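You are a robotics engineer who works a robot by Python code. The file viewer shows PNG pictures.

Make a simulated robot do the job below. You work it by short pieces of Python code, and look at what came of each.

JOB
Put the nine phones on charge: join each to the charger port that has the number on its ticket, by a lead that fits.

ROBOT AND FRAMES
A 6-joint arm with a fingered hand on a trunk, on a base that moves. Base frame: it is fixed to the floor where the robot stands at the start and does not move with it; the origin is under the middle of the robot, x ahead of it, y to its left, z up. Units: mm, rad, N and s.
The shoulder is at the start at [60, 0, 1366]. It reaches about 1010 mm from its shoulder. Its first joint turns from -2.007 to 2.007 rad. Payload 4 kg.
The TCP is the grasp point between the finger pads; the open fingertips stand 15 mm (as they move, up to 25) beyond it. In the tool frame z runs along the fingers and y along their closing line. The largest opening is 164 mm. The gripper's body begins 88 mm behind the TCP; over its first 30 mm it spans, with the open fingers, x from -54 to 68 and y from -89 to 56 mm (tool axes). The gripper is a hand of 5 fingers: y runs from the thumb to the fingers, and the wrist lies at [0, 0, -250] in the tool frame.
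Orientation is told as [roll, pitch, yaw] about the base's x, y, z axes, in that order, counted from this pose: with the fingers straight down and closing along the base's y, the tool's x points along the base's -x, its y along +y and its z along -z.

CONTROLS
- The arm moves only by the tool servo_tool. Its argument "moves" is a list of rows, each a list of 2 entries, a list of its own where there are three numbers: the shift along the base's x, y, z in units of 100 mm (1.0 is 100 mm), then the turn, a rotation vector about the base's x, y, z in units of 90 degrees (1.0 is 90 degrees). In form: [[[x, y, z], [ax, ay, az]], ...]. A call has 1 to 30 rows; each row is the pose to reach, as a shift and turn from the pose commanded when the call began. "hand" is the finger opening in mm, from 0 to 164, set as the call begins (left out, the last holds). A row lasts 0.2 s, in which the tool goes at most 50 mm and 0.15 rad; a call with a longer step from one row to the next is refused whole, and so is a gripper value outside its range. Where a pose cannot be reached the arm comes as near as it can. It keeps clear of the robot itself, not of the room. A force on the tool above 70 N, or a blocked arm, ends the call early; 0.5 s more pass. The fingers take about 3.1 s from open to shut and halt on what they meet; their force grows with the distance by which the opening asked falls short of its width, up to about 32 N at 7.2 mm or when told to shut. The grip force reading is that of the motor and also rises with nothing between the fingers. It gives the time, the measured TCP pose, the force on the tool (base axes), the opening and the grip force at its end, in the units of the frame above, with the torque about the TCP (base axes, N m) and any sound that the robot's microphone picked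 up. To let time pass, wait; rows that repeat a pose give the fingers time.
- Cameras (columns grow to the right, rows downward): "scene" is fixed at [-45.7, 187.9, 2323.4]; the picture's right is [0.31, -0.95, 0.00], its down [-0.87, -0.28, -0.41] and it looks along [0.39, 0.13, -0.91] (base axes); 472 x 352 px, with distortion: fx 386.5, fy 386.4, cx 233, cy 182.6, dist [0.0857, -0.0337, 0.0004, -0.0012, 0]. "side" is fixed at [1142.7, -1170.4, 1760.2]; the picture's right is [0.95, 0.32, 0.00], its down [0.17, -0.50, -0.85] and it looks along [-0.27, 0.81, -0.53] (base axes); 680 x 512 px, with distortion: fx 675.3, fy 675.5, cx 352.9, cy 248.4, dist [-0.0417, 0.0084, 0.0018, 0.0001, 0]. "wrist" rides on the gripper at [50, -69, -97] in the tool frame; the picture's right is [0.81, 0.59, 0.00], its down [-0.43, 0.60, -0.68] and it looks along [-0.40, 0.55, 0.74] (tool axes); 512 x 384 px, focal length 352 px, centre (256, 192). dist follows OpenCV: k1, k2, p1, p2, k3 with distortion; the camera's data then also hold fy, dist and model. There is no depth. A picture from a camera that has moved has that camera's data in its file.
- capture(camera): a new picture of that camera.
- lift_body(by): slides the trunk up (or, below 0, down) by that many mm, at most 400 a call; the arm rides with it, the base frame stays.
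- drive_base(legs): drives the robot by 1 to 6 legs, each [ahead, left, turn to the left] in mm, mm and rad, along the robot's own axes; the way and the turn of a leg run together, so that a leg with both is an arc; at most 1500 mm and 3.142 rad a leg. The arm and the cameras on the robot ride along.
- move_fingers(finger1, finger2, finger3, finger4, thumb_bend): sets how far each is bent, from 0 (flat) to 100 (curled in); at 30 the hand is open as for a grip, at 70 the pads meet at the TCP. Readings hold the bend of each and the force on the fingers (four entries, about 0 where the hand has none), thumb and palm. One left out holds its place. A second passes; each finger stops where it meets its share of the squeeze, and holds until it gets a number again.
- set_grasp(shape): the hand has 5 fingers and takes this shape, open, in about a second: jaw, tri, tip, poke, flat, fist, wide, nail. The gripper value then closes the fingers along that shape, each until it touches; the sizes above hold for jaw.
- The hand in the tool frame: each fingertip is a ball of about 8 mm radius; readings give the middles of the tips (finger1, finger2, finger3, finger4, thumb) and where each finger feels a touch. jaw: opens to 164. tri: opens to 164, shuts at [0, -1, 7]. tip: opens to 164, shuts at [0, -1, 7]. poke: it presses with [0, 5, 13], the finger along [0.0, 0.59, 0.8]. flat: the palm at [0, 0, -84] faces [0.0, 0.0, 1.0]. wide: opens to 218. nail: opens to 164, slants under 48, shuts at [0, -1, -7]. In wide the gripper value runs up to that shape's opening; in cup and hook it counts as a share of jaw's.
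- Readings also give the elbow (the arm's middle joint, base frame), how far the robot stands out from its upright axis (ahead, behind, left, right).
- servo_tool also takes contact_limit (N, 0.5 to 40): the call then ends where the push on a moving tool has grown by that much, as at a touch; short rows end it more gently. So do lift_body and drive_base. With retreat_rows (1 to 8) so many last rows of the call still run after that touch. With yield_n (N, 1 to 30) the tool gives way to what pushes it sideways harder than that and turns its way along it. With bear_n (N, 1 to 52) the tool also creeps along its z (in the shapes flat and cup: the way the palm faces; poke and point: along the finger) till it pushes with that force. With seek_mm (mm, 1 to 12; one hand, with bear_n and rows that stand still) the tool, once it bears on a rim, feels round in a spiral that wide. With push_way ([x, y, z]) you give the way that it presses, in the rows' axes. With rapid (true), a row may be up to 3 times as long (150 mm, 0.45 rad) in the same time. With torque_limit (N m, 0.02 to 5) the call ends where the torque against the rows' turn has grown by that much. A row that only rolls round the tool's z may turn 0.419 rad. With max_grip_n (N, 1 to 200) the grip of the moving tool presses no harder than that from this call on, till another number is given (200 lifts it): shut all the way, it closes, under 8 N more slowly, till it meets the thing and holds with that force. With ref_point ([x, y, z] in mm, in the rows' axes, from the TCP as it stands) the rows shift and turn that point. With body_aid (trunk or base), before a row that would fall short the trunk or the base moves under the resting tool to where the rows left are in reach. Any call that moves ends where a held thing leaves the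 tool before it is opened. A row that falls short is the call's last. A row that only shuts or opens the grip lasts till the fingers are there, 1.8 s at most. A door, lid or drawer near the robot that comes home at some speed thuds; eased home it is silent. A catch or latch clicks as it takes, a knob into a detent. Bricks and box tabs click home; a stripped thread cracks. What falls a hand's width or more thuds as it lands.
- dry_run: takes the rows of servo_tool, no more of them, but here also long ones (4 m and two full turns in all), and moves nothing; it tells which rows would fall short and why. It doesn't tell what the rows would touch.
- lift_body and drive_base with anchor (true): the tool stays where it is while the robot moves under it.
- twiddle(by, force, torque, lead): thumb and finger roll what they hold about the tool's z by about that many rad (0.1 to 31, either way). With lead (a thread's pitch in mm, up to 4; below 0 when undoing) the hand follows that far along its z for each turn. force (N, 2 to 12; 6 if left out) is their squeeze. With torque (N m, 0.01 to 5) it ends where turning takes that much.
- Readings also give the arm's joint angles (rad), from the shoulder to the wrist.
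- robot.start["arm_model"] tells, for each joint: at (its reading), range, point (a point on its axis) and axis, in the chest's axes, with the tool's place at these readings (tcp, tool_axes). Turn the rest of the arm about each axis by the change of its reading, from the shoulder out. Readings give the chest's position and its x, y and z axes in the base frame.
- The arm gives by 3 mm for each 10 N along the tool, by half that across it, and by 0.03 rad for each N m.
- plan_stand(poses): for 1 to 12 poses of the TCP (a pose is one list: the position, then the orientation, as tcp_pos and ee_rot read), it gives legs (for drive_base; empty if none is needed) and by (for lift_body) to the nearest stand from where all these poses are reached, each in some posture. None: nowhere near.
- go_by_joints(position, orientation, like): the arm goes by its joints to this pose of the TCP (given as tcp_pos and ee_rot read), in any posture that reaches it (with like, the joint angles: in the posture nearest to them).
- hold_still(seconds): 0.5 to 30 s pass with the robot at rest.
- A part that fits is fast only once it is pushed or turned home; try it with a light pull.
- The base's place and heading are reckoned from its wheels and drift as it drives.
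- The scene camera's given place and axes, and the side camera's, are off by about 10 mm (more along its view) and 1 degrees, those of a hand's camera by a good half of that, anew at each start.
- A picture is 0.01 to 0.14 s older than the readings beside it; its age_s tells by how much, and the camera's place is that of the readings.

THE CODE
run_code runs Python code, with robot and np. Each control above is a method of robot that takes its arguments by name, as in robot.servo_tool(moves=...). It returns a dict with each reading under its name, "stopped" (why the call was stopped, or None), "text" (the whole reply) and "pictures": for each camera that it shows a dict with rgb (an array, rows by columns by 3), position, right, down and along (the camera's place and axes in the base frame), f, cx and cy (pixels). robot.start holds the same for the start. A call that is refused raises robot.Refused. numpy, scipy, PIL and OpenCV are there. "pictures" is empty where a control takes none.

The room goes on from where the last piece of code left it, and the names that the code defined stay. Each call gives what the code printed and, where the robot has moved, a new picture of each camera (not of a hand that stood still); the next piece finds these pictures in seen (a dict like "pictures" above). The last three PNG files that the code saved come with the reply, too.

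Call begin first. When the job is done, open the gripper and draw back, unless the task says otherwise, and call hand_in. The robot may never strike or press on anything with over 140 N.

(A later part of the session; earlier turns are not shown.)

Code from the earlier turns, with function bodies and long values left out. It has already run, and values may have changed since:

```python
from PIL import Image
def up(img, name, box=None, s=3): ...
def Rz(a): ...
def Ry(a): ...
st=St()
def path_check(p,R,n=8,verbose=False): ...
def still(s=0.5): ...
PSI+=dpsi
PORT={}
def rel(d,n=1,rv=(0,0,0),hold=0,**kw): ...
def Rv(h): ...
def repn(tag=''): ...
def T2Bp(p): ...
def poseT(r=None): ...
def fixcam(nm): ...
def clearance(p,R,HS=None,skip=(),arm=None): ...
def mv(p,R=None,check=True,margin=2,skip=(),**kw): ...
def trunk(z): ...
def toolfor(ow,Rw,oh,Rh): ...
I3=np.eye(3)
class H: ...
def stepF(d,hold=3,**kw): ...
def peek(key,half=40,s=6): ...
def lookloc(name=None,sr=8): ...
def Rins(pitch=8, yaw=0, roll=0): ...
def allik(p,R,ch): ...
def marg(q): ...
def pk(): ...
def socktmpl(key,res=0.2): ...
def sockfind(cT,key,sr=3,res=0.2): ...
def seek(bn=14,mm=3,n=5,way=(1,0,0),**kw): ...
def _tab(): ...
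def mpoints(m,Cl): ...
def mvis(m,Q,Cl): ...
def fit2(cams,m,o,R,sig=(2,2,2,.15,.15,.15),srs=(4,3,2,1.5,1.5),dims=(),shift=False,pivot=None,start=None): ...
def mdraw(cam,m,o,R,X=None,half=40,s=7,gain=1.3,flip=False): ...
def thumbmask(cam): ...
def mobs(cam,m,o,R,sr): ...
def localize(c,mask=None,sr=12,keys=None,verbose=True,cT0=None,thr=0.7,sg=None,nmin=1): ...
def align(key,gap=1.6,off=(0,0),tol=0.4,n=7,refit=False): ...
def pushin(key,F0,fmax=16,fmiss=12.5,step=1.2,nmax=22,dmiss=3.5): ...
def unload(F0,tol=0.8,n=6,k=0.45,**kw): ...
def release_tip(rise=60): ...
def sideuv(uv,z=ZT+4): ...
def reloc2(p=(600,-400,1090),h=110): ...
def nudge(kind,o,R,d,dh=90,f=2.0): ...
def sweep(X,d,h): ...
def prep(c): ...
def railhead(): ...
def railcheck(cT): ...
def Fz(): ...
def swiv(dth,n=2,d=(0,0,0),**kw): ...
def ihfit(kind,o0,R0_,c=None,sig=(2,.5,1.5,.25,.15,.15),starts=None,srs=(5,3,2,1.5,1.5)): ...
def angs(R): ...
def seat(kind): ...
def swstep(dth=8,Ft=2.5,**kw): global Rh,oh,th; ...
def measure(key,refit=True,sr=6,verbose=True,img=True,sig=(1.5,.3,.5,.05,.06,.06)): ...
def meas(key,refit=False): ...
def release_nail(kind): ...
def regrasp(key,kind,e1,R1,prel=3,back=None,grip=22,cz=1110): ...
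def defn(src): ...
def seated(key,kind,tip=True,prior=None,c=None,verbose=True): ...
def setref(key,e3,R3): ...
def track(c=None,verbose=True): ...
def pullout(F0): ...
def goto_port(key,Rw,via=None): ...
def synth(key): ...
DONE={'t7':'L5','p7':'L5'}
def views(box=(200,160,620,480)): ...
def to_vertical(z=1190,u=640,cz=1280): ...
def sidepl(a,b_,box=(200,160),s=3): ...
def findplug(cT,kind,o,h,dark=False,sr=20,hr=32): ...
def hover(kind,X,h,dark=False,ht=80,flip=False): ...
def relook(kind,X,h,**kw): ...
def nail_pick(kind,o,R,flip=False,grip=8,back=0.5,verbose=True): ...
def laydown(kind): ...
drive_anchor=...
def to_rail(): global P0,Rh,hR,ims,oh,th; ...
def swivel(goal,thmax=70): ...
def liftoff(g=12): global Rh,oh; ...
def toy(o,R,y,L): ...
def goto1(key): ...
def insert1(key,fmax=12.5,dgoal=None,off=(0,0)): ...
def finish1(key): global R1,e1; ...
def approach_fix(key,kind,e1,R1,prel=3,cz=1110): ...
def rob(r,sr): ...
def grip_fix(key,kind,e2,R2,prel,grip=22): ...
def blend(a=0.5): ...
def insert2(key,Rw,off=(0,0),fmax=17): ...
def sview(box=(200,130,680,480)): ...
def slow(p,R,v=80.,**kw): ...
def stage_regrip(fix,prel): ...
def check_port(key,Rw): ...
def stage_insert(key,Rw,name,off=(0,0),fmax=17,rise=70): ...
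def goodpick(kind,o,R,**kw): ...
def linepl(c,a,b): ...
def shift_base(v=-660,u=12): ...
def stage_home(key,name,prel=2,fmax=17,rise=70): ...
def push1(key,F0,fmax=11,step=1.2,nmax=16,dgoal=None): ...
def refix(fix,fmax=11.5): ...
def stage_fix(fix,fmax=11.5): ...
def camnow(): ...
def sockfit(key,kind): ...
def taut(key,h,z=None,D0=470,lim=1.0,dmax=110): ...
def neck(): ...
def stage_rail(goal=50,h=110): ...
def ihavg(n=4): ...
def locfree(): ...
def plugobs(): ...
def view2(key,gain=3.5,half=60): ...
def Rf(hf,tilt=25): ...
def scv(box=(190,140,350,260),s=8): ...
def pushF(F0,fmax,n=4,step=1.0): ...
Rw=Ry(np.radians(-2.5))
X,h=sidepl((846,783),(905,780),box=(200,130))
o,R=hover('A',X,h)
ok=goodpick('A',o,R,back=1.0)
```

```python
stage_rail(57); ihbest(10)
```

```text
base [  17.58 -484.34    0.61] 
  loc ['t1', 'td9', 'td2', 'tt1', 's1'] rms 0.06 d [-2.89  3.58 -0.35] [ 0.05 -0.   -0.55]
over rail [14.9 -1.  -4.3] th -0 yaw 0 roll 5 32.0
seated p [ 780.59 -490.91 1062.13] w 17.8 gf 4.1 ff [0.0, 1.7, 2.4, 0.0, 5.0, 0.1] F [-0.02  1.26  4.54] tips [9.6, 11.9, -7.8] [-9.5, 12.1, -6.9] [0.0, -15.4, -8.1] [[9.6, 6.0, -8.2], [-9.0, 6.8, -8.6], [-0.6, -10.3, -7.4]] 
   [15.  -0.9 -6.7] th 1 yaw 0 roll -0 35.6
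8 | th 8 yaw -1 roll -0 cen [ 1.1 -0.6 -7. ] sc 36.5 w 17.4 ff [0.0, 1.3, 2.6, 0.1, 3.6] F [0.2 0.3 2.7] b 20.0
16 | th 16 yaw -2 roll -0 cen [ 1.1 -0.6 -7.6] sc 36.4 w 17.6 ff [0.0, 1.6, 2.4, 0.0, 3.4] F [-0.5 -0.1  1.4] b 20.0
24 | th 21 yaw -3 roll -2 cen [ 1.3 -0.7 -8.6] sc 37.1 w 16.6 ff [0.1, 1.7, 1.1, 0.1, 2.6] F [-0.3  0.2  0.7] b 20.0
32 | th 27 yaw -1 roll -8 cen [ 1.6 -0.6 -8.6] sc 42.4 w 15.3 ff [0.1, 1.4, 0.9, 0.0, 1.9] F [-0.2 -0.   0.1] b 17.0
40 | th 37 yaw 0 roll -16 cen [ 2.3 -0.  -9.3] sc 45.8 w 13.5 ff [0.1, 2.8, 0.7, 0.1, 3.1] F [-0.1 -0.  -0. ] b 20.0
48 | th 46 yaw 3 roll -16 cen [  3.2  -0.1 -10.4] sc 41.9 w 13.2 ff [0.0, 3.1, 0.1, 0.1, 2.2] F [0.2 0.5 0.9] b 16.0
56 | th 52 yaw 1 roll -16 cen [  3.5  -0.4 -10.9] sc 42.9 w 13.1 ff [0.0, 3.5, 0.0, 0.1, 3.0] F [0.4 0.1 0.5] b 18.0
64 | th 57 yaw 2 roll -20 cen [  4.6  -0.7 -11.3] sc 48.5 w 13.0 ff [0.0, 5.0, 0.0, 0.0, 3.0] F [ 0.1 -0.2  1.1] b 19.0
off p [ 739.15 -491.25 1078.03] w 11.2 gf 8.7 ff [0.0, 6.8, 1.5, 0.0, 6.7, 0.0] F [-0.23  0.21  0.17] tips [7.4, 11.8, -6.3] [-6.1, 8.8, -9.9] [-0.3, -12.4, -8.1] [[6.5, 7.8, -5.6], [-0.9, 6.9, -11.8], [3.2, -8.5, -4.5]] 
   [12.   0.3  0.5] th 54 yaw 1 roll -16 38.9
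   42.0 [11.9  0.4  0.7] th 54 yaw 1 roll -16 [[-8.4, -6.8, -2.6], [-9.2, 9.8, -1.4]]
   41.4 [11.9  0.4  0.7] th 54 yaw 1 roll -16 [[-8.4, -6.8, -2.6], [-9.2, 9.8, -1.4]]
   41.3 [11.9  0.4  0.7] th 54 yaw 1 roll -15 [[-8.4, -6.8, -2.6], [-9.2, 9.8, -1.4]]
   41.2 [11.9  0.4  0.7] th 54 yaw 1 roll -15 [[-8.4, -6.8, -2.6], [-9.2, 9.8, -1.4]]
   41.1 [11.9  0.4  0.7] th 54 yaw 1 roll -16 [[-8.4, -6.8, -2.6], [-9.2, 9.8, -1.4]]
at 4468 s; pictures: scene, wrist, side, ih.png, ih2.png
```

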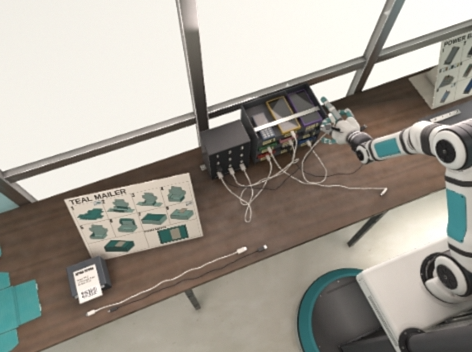

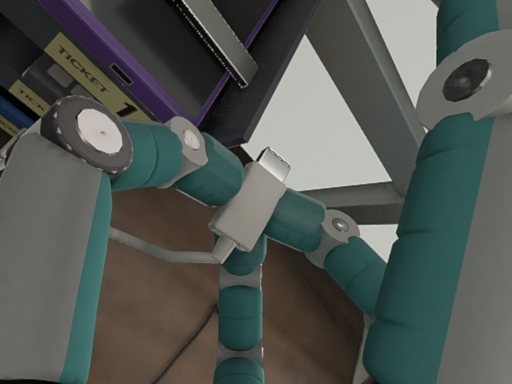

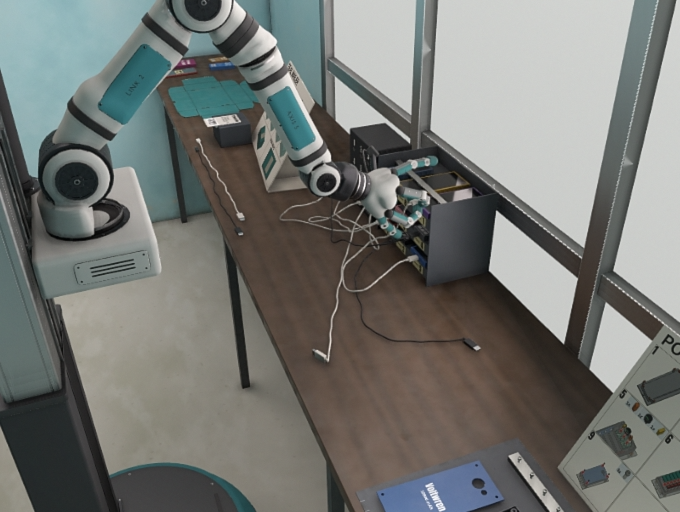

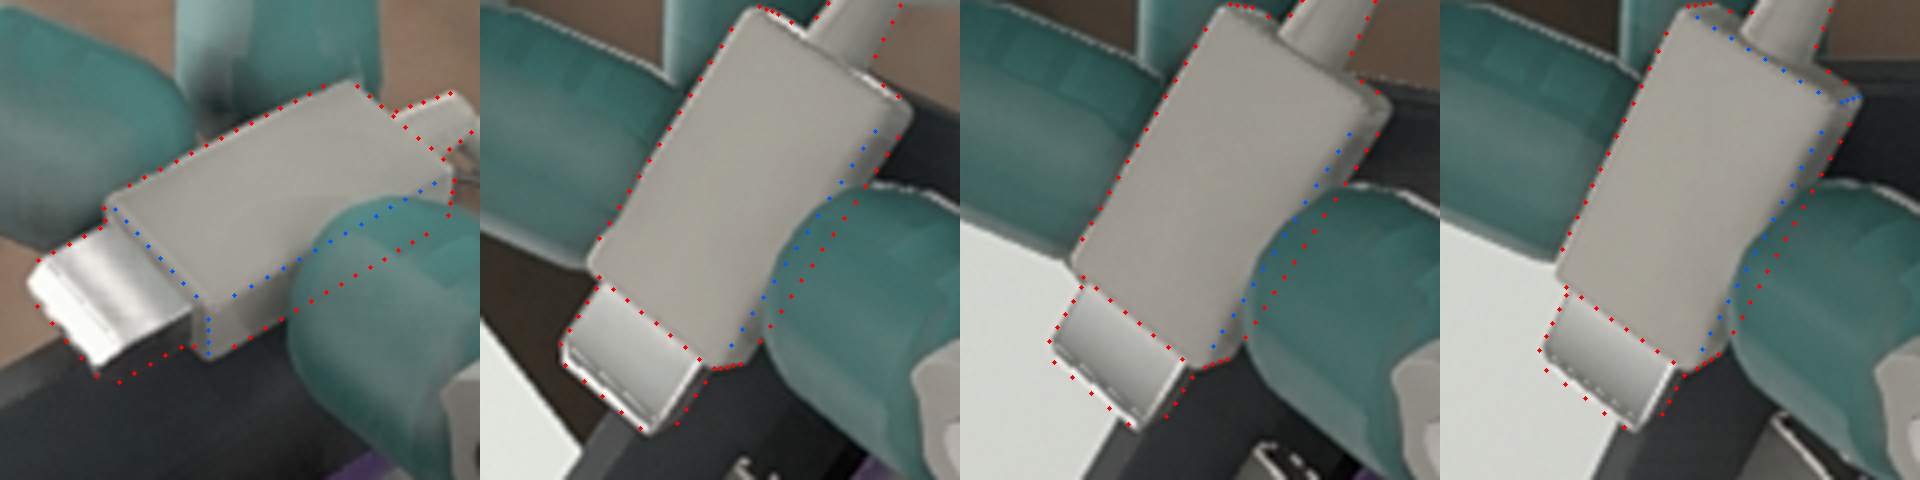

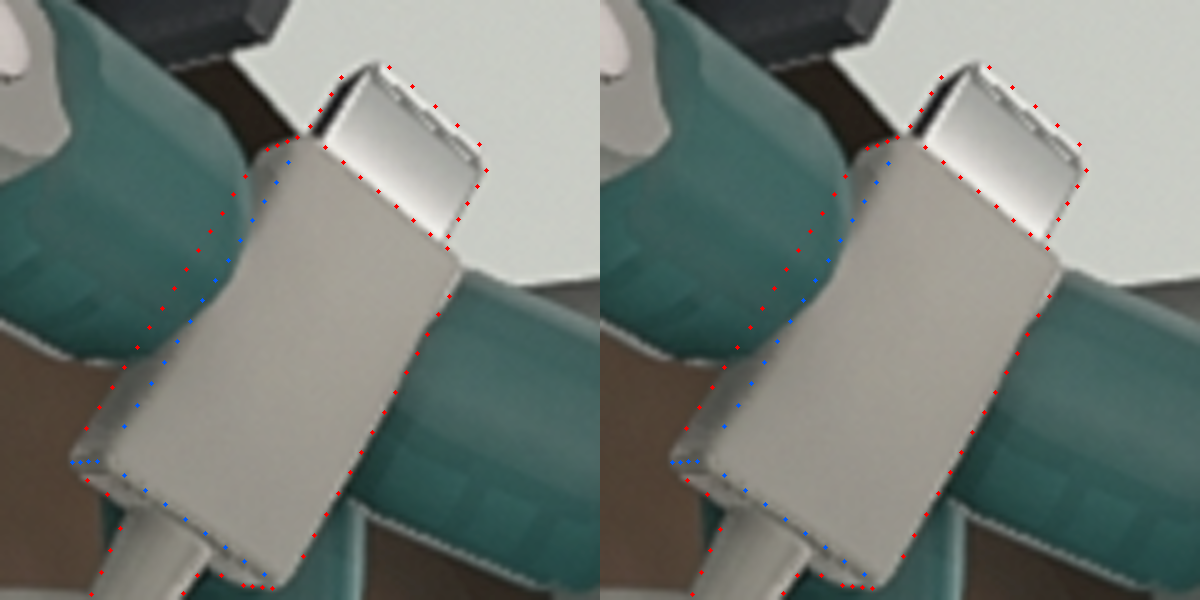

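```python
goto2('p1'); ihbest(10); raycorr(); measure('p1',refit=False,sr=4,img=False); print(clearance(*toolfor(PORT['p1']-[3,0,0],I3,H.o,H.R)))
```

```text
clear (2.2, 'charger', 'finger2.2')
  loc ['p1', 'pd1', 'p2', 'pd4'] rms 0.45 d [-1.86  0.32 -0.32] [-0.05  0.03  0.09]
  tip-socket [-21.84   0.76   2.4 ] eul [-0.67 -0.14 -0.06]
   40.5 [12.4  0.3  1.3] th 55 yaw 1 roll -15 [[-9.9, -7.2, -2.5], [-11.8, 8.8, -1.1]]
   39.1 [12.4  0.3  1.3] th 55 yaw 1 roll -15 [[-10.0, -7.1, -2.5], [-11.8, 8.9, -1.0]]
   36.2 [11.5  1.1  1.8] th 57 yaw -0 roll -15 [[-9.7, -6.8, -1.7], [-11.8, 9.1, -0.2]]
   36.0 [11.5  1.1  1.9] th 57 yaw -0 roll -15 [[-9.7, -6.8, -1.7], [-11.8, 9.1, -0.2]]
   35.9 [11.4  1.1  1.9] th 57 yaw -0 roll -15 [[-9.7, -6.8, -1.7], [-11.8, 9.1, -0.2]]
  raycorr 1.06 -0.03 [12.4  0.3  1.3]
  loc ['p1', 'pd1', 'p2', 'pd4'] rms 0.46 d [-0.06  0.02  0.06] [-0.04  0.02  0.1 ]
  tip-socket [-21.06   0.95   2.47] eul [0.31 0.26 0.51]
(2.9, 'charger', 'finger2.2')
at 4478 s; pictures: scene, wrist, side, ih2.png
```

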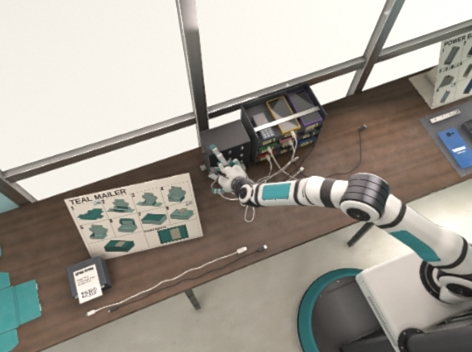

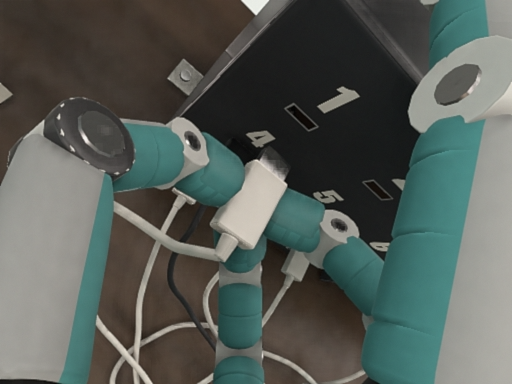

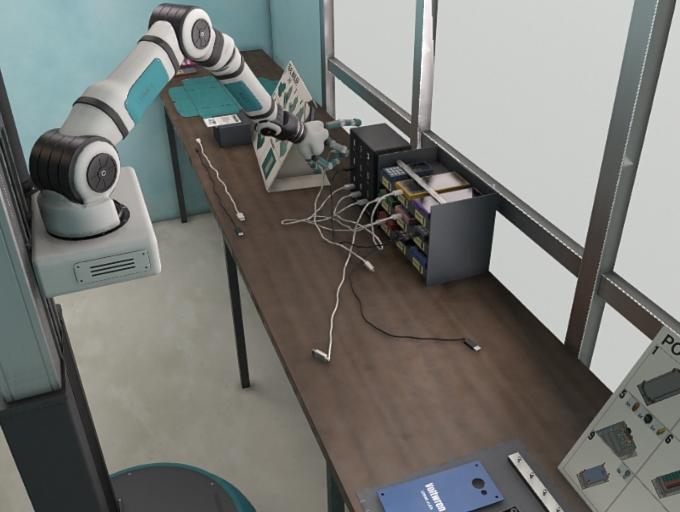

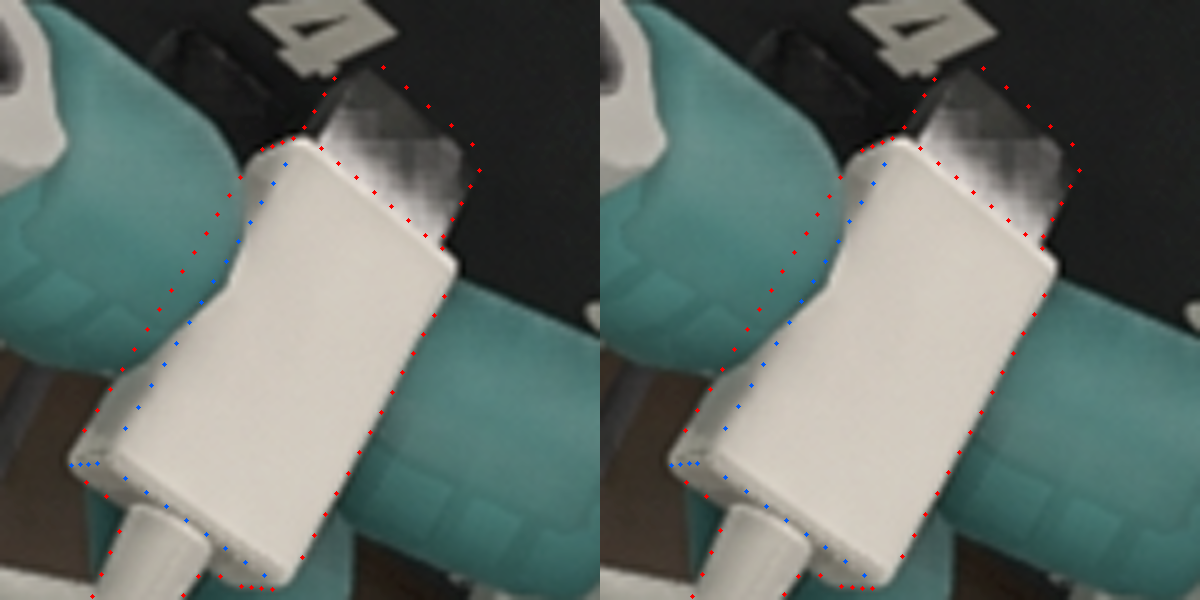

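```python
sc=fixcam('side'); up(sc['rgb'],'side.png',box=(270,110,450,300),s=6); s2=scv(box=(195,105,335,235),s=8); repn()
```

```text
p [ 731.98  -31.07 1009.53] w 8.7 gf 8.8 ff [0.1, 7.9, 1.7, 0.0, 7.5, 0.1] F [ 0.04 -0.02  0.09] tips [8.3, 13.1, -6.5] [-5.8, 6.6, -9.4] [0.5, -11.6, -6.2] [[5.4, 8.4, -5.6], [0.5, 5.4, -11.7], [2.2, -7.8, -6.4]]
at 4478 s; pictures: side.png, sc.png
```

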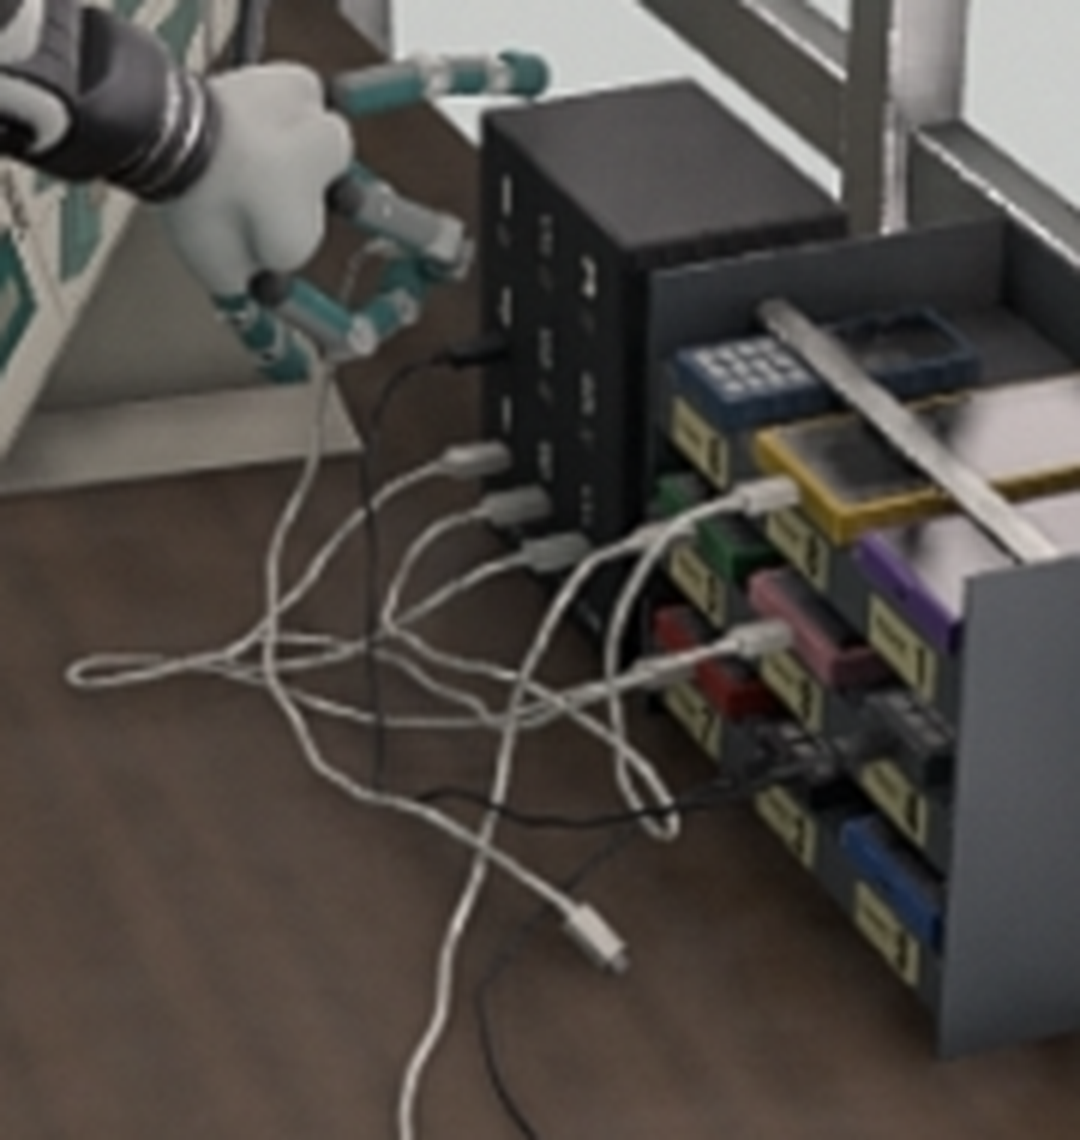

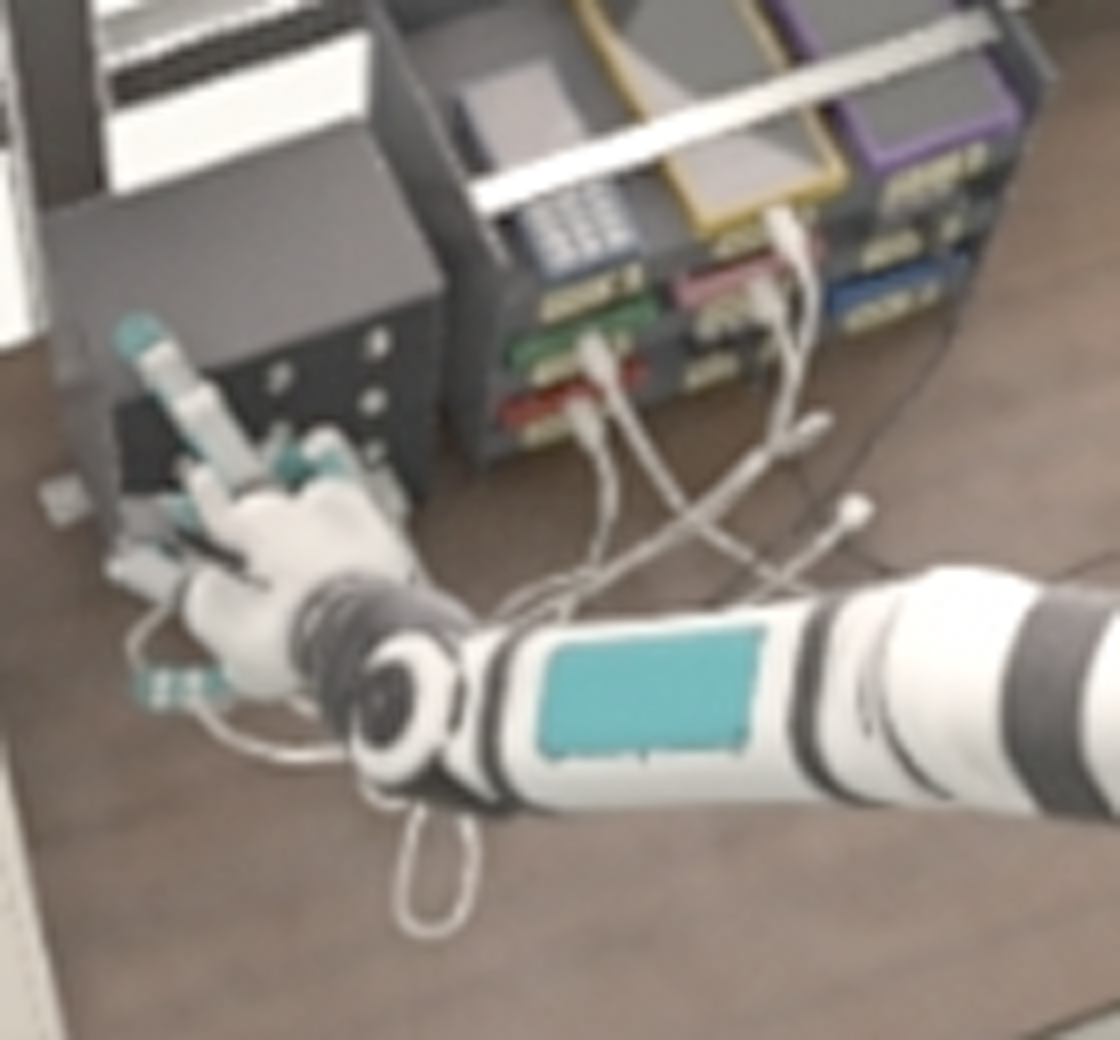

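```python
DONE.pop('t5'); plugobs()
p,R=poseT(); slow(p+[-60,0,30],R,60); Rh_=Rz(np.radians(0))@H.R.T; slow([610,-140,1110],Rh_,90); repn(); slow([570,-330,1200],Rh_,110); trunk(1440); repn(); sc=sview()
```

```text
 p [ 611.15 -141.34 1110.63] w 8.7 gf 7.8 ff [0.0, 7.9, 1.8, 0.1, 7.5, 0.0] F [-0.13  0.63  0.  ] tips [8.3, 13.1, -6.5] [-5.8, 6.6, -9.4] [0.5, -11.6, -6.2] [[5.9, 8.4, -6.0], [0.1, 6.9, -11.7], [2.1, -7.8, -5.3]] 
 p [ 571.08 -329.68 1200.83] w 8.7 gf 8.9 ff [0.1, 7.8, 1.6, 0.0, 7.6, 0.0] F [ 1.04 -0.47  0.4 ] tips [8.3, 13.1, -6.5] [-5.8, 6.6, -9.4] [0.5, -11.6, -6.2] [[5.8, 8.0, -5.9], [0.7, 5.9, -11.6], [2.6, -8.5, -4.8]]
at 4487 s; pictures: scene, wrist, side, side.png
```

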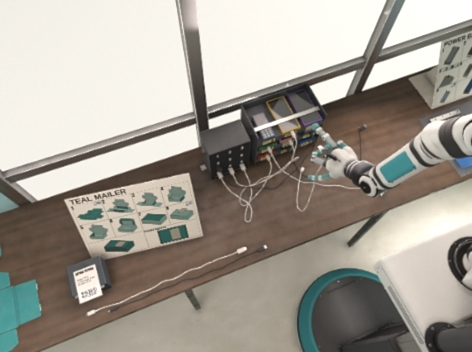

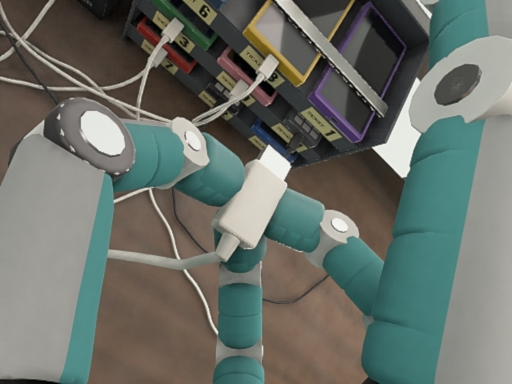

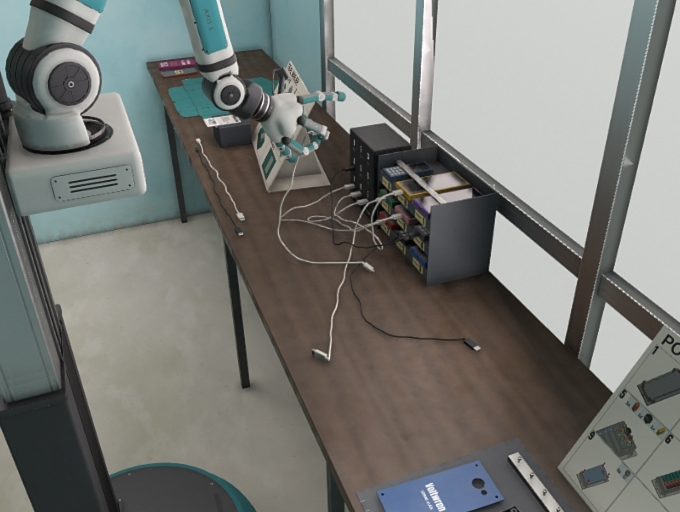

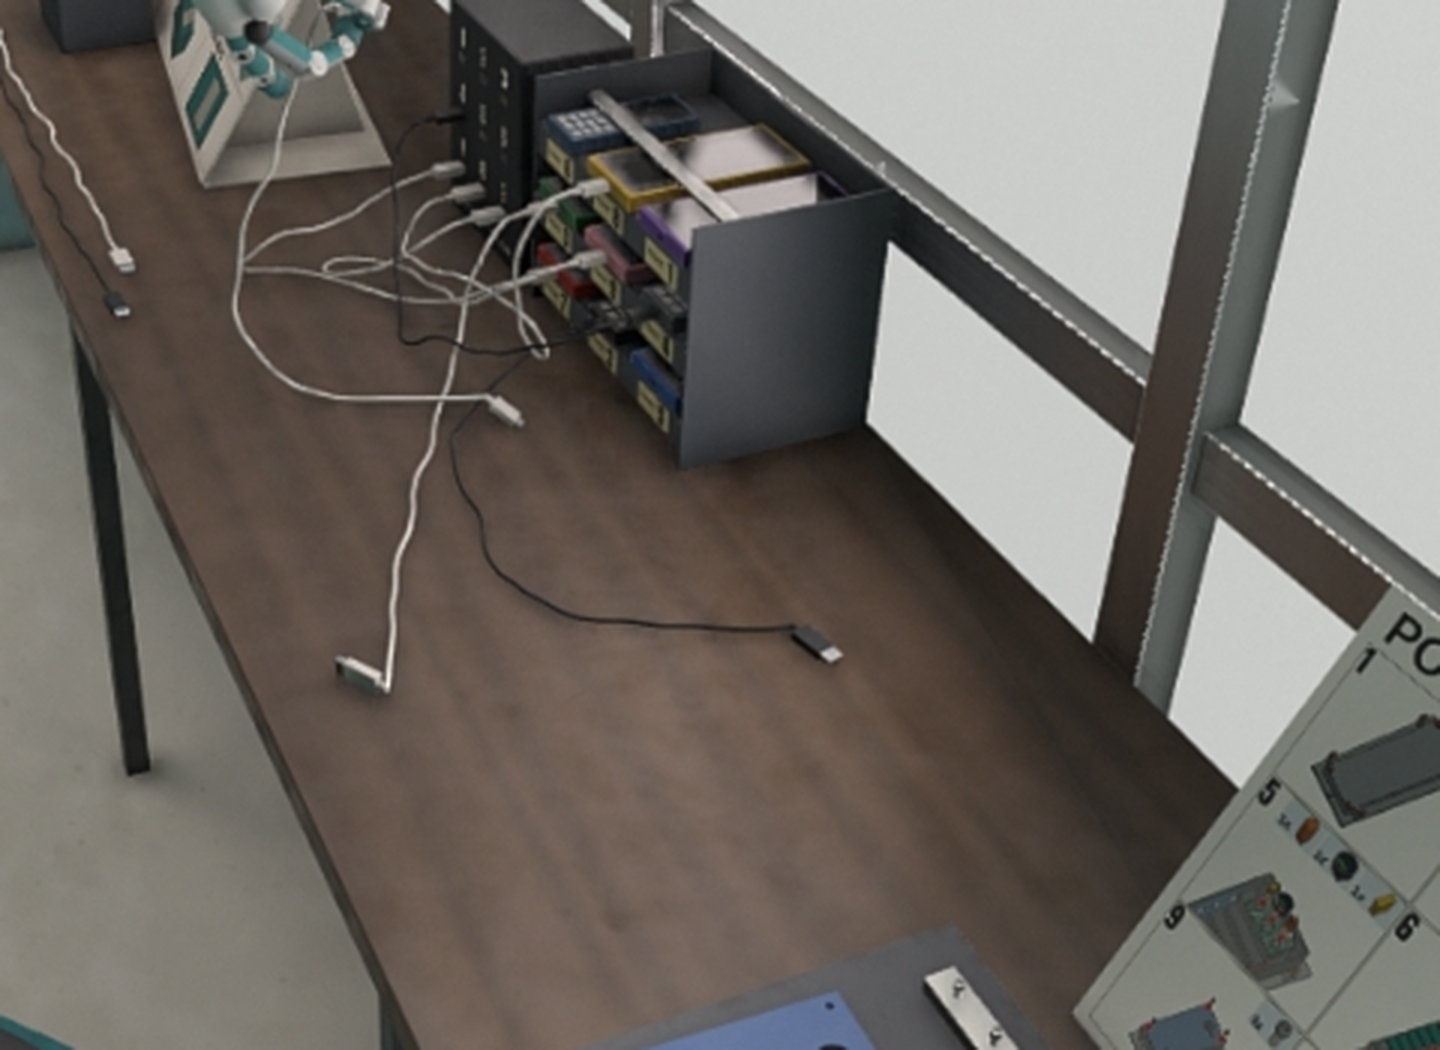

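```python
slow([620,-400,1380],Rh_,70,contact_limit=3); print(st.r['stopped']); slow([600,-430,1490],Rh_,60); still(3); repn(); sc=fixcam('side')
```

```text
None
Traceback (most recent call last):
  File "code355", line 1, in <module>
    slow([620,-400,1380],Rh_,70,contact_limit=3); print(st.r['stopped']); slow([600,-430,1490],Rh_,60); still(3); repn(); sc=fixcam('side')
                                                                          ~~~~^^^^^^^^^^^^^^^^^^^^^^^^
  File "code183", line 4, in slow
    if w>1.5: raise RuntimeError(f'unreachable {w} {q}')
              ^^^^^^^^^^^^^^^^^^^^^^^^^^^^^^^^^^^^^^^^^^
RuntimeError: unreachable 22.186100493717007 [-0.08 -0.24  0.    2.37 -1.16 -0.04  3.  ]
at 4496 s; pictures: scene, wrist, side
```

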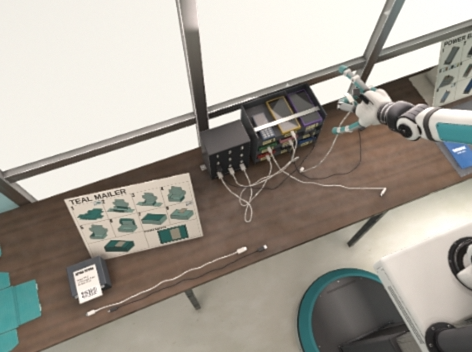

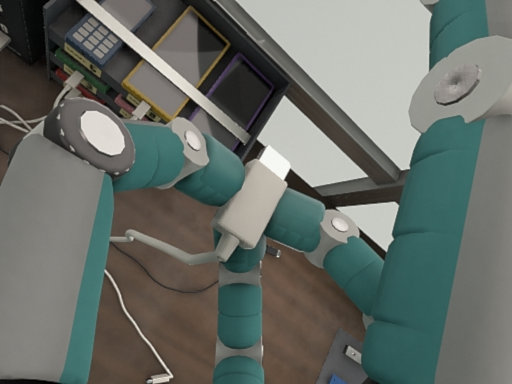

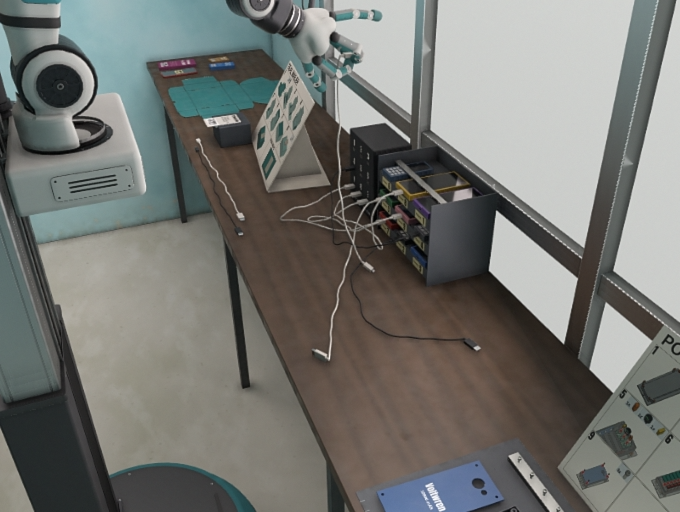

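```python
print(st.r['joint angles'],st.r['chest position'])
for P_ in ([640,-450,1490],[680,-520,1490]):
    for pit in (0,10,20,30):
        R_=Ry(np.radians(pit))@Rh_; w,mj,q=path_check(T2Bp(np.array(P_,float)),Rz(PSI)@R_); print(P_,pit,round(w,1),round(mj,2),q.round(2))
```

```text
[-0.126, 0.0, 0.0, 2.391, -0.108, -0.22, 1.969] [330.6, -366.7, 1439.0]
[640, -450, 1490] 0 24.3 0.36 [-0.01 -0.13  0.    2.28 -1.2  -0.1   3.  ]
[640, -450, 1490] 10 67.8 0.44 [-0.06 -0.1   0.    2.27 -1.15 -0.    3.  ]
[640, -450, 1490] 20 40.4 1.5 [ 0.01 -0.02  0.    1.94  0.24  0.62  1.59]
[640, -450, 1490] 30 0.0 1.31 [0.01 0.07 0.   1.79 0.18 0.86 1.67]
[680, -520, 1490] 0 33.1 0.35 [ 0.17 -0.    0.    2.17 -1.3  -0.25  3.  ]
[680, -520, 1490] 10 77.7 0.6 [ 0.13  0.01  0.    2.18 -1.28 -0.17  3.  ]
[680, -520, 1490] 20 122.1 0.63 [ 0.08  0.03  0.    2.18 -1.25 -0.08  3.  ]
[680, -520, 1490] 30 117.2 1.51 [0.15 0.19 0.   1.63 0.24 0.91 1.51]
at 4496 s; pictures: none, as the robot has not moved
```

```python
for pit in (-15,-25,-35):
    R_=Ry(np.radians(pit))@Rh_; w,mj,q=path_check(T2Bp(np.array([620,-440,1490.])),Rz(PSI)@R_); print(pit,round(w,1),round(mj,2),q.round(2))
R_=Ry(np.radians(-28))@Rh_; slow([620,-410,1385],R_,60); slow([620,-440,1490],R_,50); still(4); repn(); print(st.r['joint angles'])
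```

```text
-15 0.0 0.03 [-0.01 -0.19  0.    2.43 -0.35 -0.34  2.13]
-25 0.0 0.05 [-0.01 -0.13  0.    2.5  -0.19 -0.64  1.95]
-35 0.0 0.1 [-0.01 -0.03  0.    2.54 -0.14 -0.95  1.88]
 p [ 618.5  -439.22 1488.63] w 9.1 gf 8.5 ff [0.0, 7.4, 1.6, 0.0, 7.6, 0.0] F [ 0.06 -0.   -0.18] tips [7.3, 13.4, -6.3] [-5.7, 6.7, -9.9] [-1.0, -11.8, -8.1] [[4.1, 7.8, -7.2], [-0.2, 6.2, -13.3], [1.0, -7.3, -7.1]] 
[-0.016, -0.106, 0.0, 2.524, -0.171, -0.733, 1.927]
at 4505 s; pictures: scene, wrist, side
```

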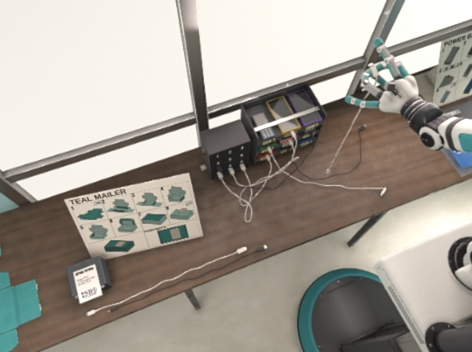

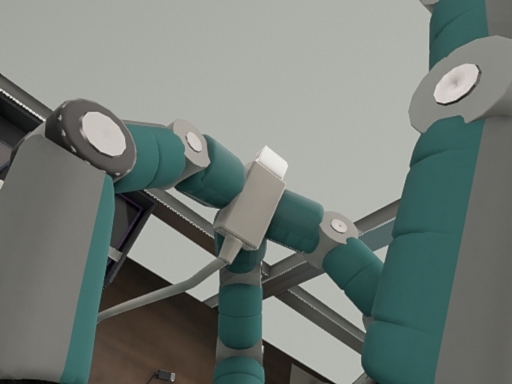

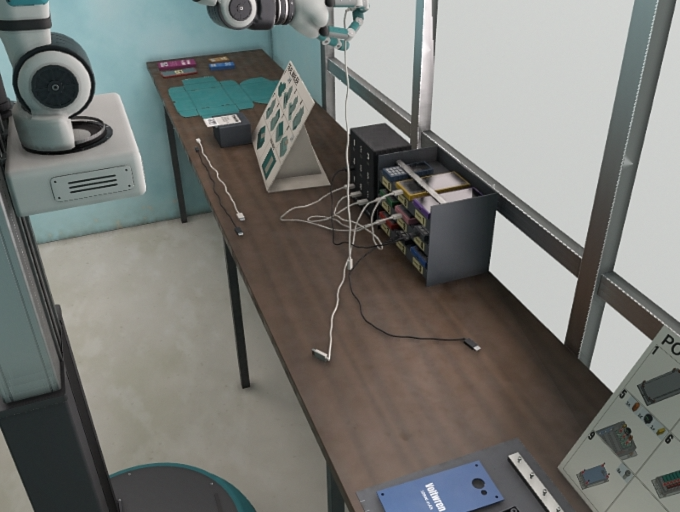

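```python
slow([530,-420,1480],R_,50); still(3); slow([530,-400,1430],R_,40); slow([535,-350,1360],Ry(np.radians(-15))@Rh_,50); slow([560,-280,1270],Ry(np.radians(-5))@Rh_,60); print(st.r['joint angles']); trunk(1280); print(st.r['joint angles']); sc=sview()
```

```text
Traceback (most recent call last):
  File "code358", line 1, in <module>
    slow([530,-420,1480],R_,50); still(3); slow([530,-400,1430],R_,40); slow([535,-350,1360],Ry(np.radians(-15))@Rh_,50); slow([560,-280,1270],Ry(np.radians(-5))@Rh_,60); print(st.r['joint angles']); trunk(1280); print(st.r['joint angles']); sc=sview()
    ~~~~^^^^^^^^^^^^^^^^^^^^^^^
  File "code183", line 4, in slow
    if w>1.5: raise RuntimeError(f'unreachable {w} {q}')
              ^^^^^^^^^^^^^^^^^^^^^^^^^^^^^^^^^^^^^^^^^^
RuntimeError: unreachable 65.03975944236768 [-0.11 -0.29  0.    2.57 -0.04 -0.5   1.84]
at 4505 s; pictures: none, as the robot has not moved
```

```python
drive_anchor(12,-690); print(st.r['joint angles'])
for P_,pit,hh in (([535,-410,1480],-28,0),([535,-410,1480],-28,-15),([535,-410,1480],-15,-15),([535,-410,1480],-15,15)):
    R_=Rz(np.radians(hh))@Ry(np.radians(pit))@Rh_; w,mj,q=path_check(T2Bp(np.array(P_,float)),Rz(PSI)@R_); print(P_,pit,hh,round(w,1),round(mj,2),q.round(2))
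```

```text
base [  14.46 -692.76    0.07] 
[-0.627, 0.086, 0.0, 2.311, 0.702, -0.822, 1.356]
[535, -410, 1480] -28 0 0.0 0.03 [-0.85 -0.    0.    2.44  0.93 -0.96  1.26]
[535, -410, 1480] -28 -15 0.0 0.09 [-0.97  0.12  0.    2.29  1.29 -1.17  1.11]
[535, -410, 1480] -15 -15 0.0 0.12 [-0.93  0.03  0.    2.23  1.53 -0.97  0.88]
[535, -410, 1480] -15 15 0.0 0.05 [-0.66 -0.18  0.    2.45  0.64 -0.42  1.33]
at 4510 s; pictures: scene, wrist, side
```

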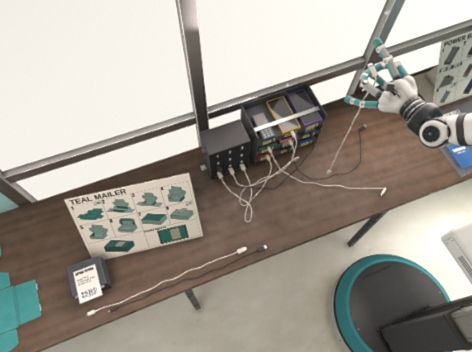

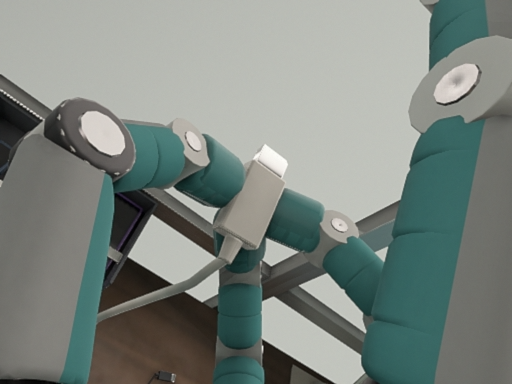

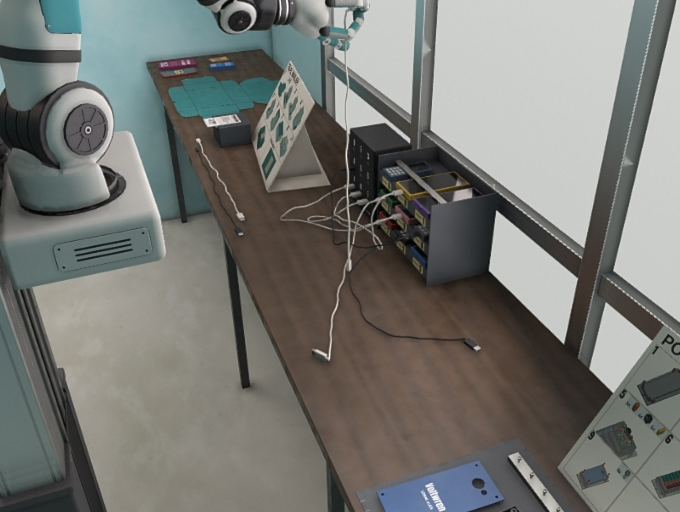

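```python
R_=Ry(np.radians(-25))@Rh_; slow([530,-420,1480],R_,40); still(3); slow([530,-400,1435],R_,40); slow([535,-340,1360],Ry(np.radians(-15))@Rh_,50); slow([560,-270,1270],Ry(np.radians(-5))@Rh_,60); print(st.r['joint angles']); trunk(1280); print(st.r['joint angles']); sc=sview()
```

```text
[-0.953, 0.572, 0.0, 2.004, 1.199, -0.737, 1.255]
[-0.953, 0.26, 0.0, 1.965, 1.611, -0.677, 0.717]
at 4528 s; pictures: scene, wrist, side, side.png
```

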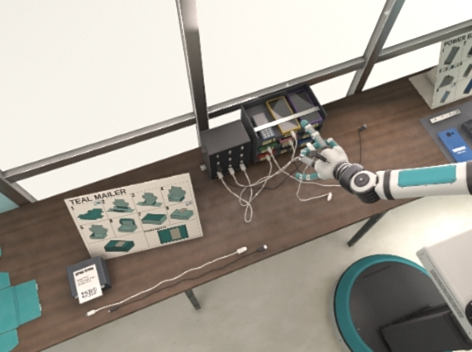

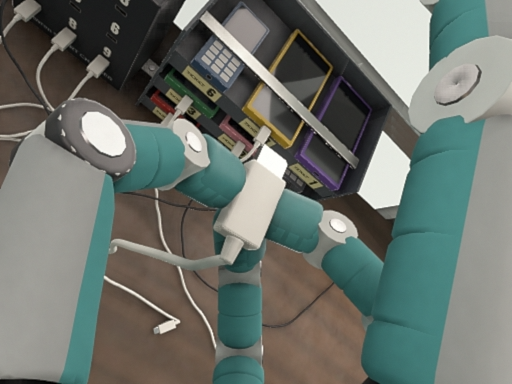

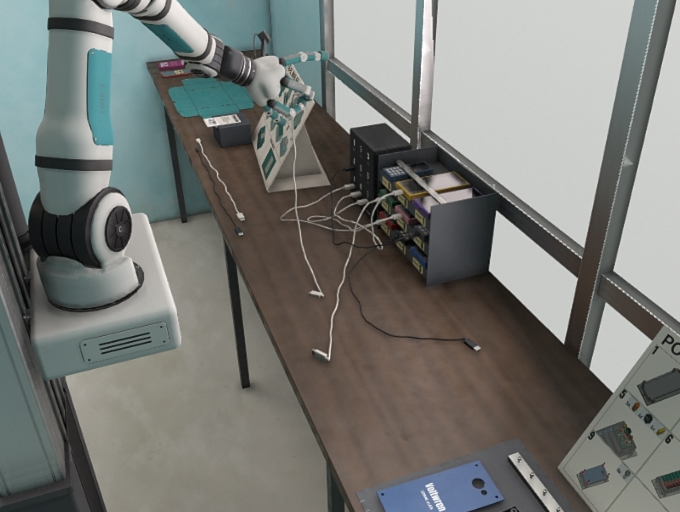

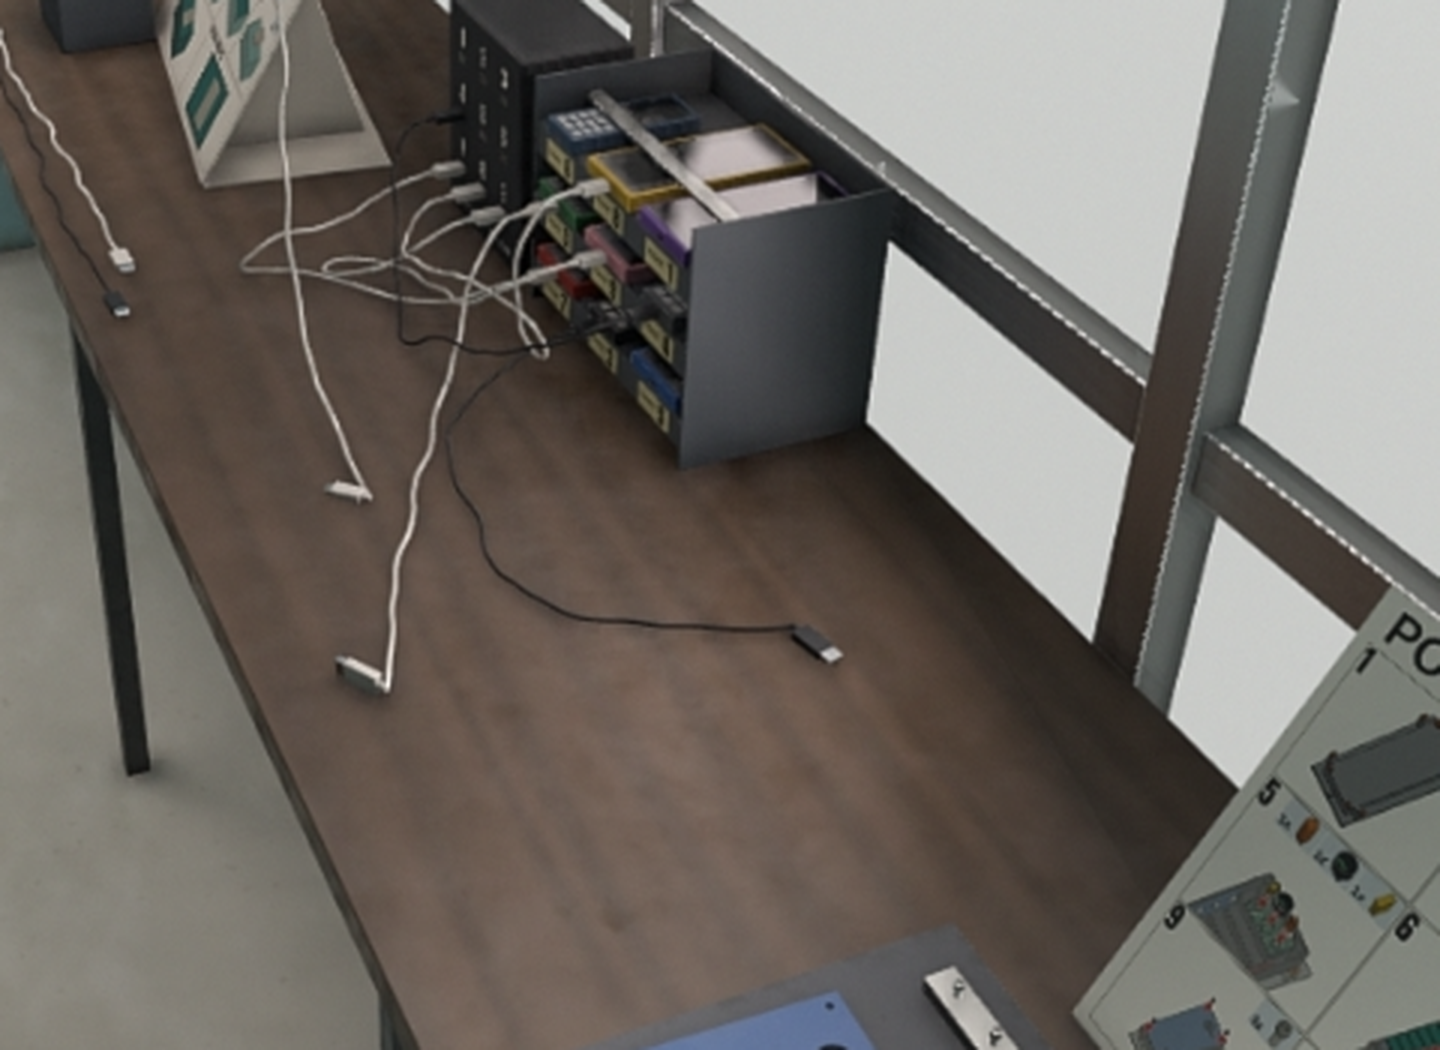

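```python
slow([560,-180,1265],Rh_,60); drive_anchor(15,-489); slow([570,-90,1240],Rh_,50); still(0.5); sc=sview(); print(st.r['joint angles'])
```

```text
base [  13.89 -486.85    0.47] 
[-0.888, 0.265, 0.0, 1.998, 1.639, -0.585, 0.696]
at 4538 s; pictures: scene, wrist, side, side.png
```

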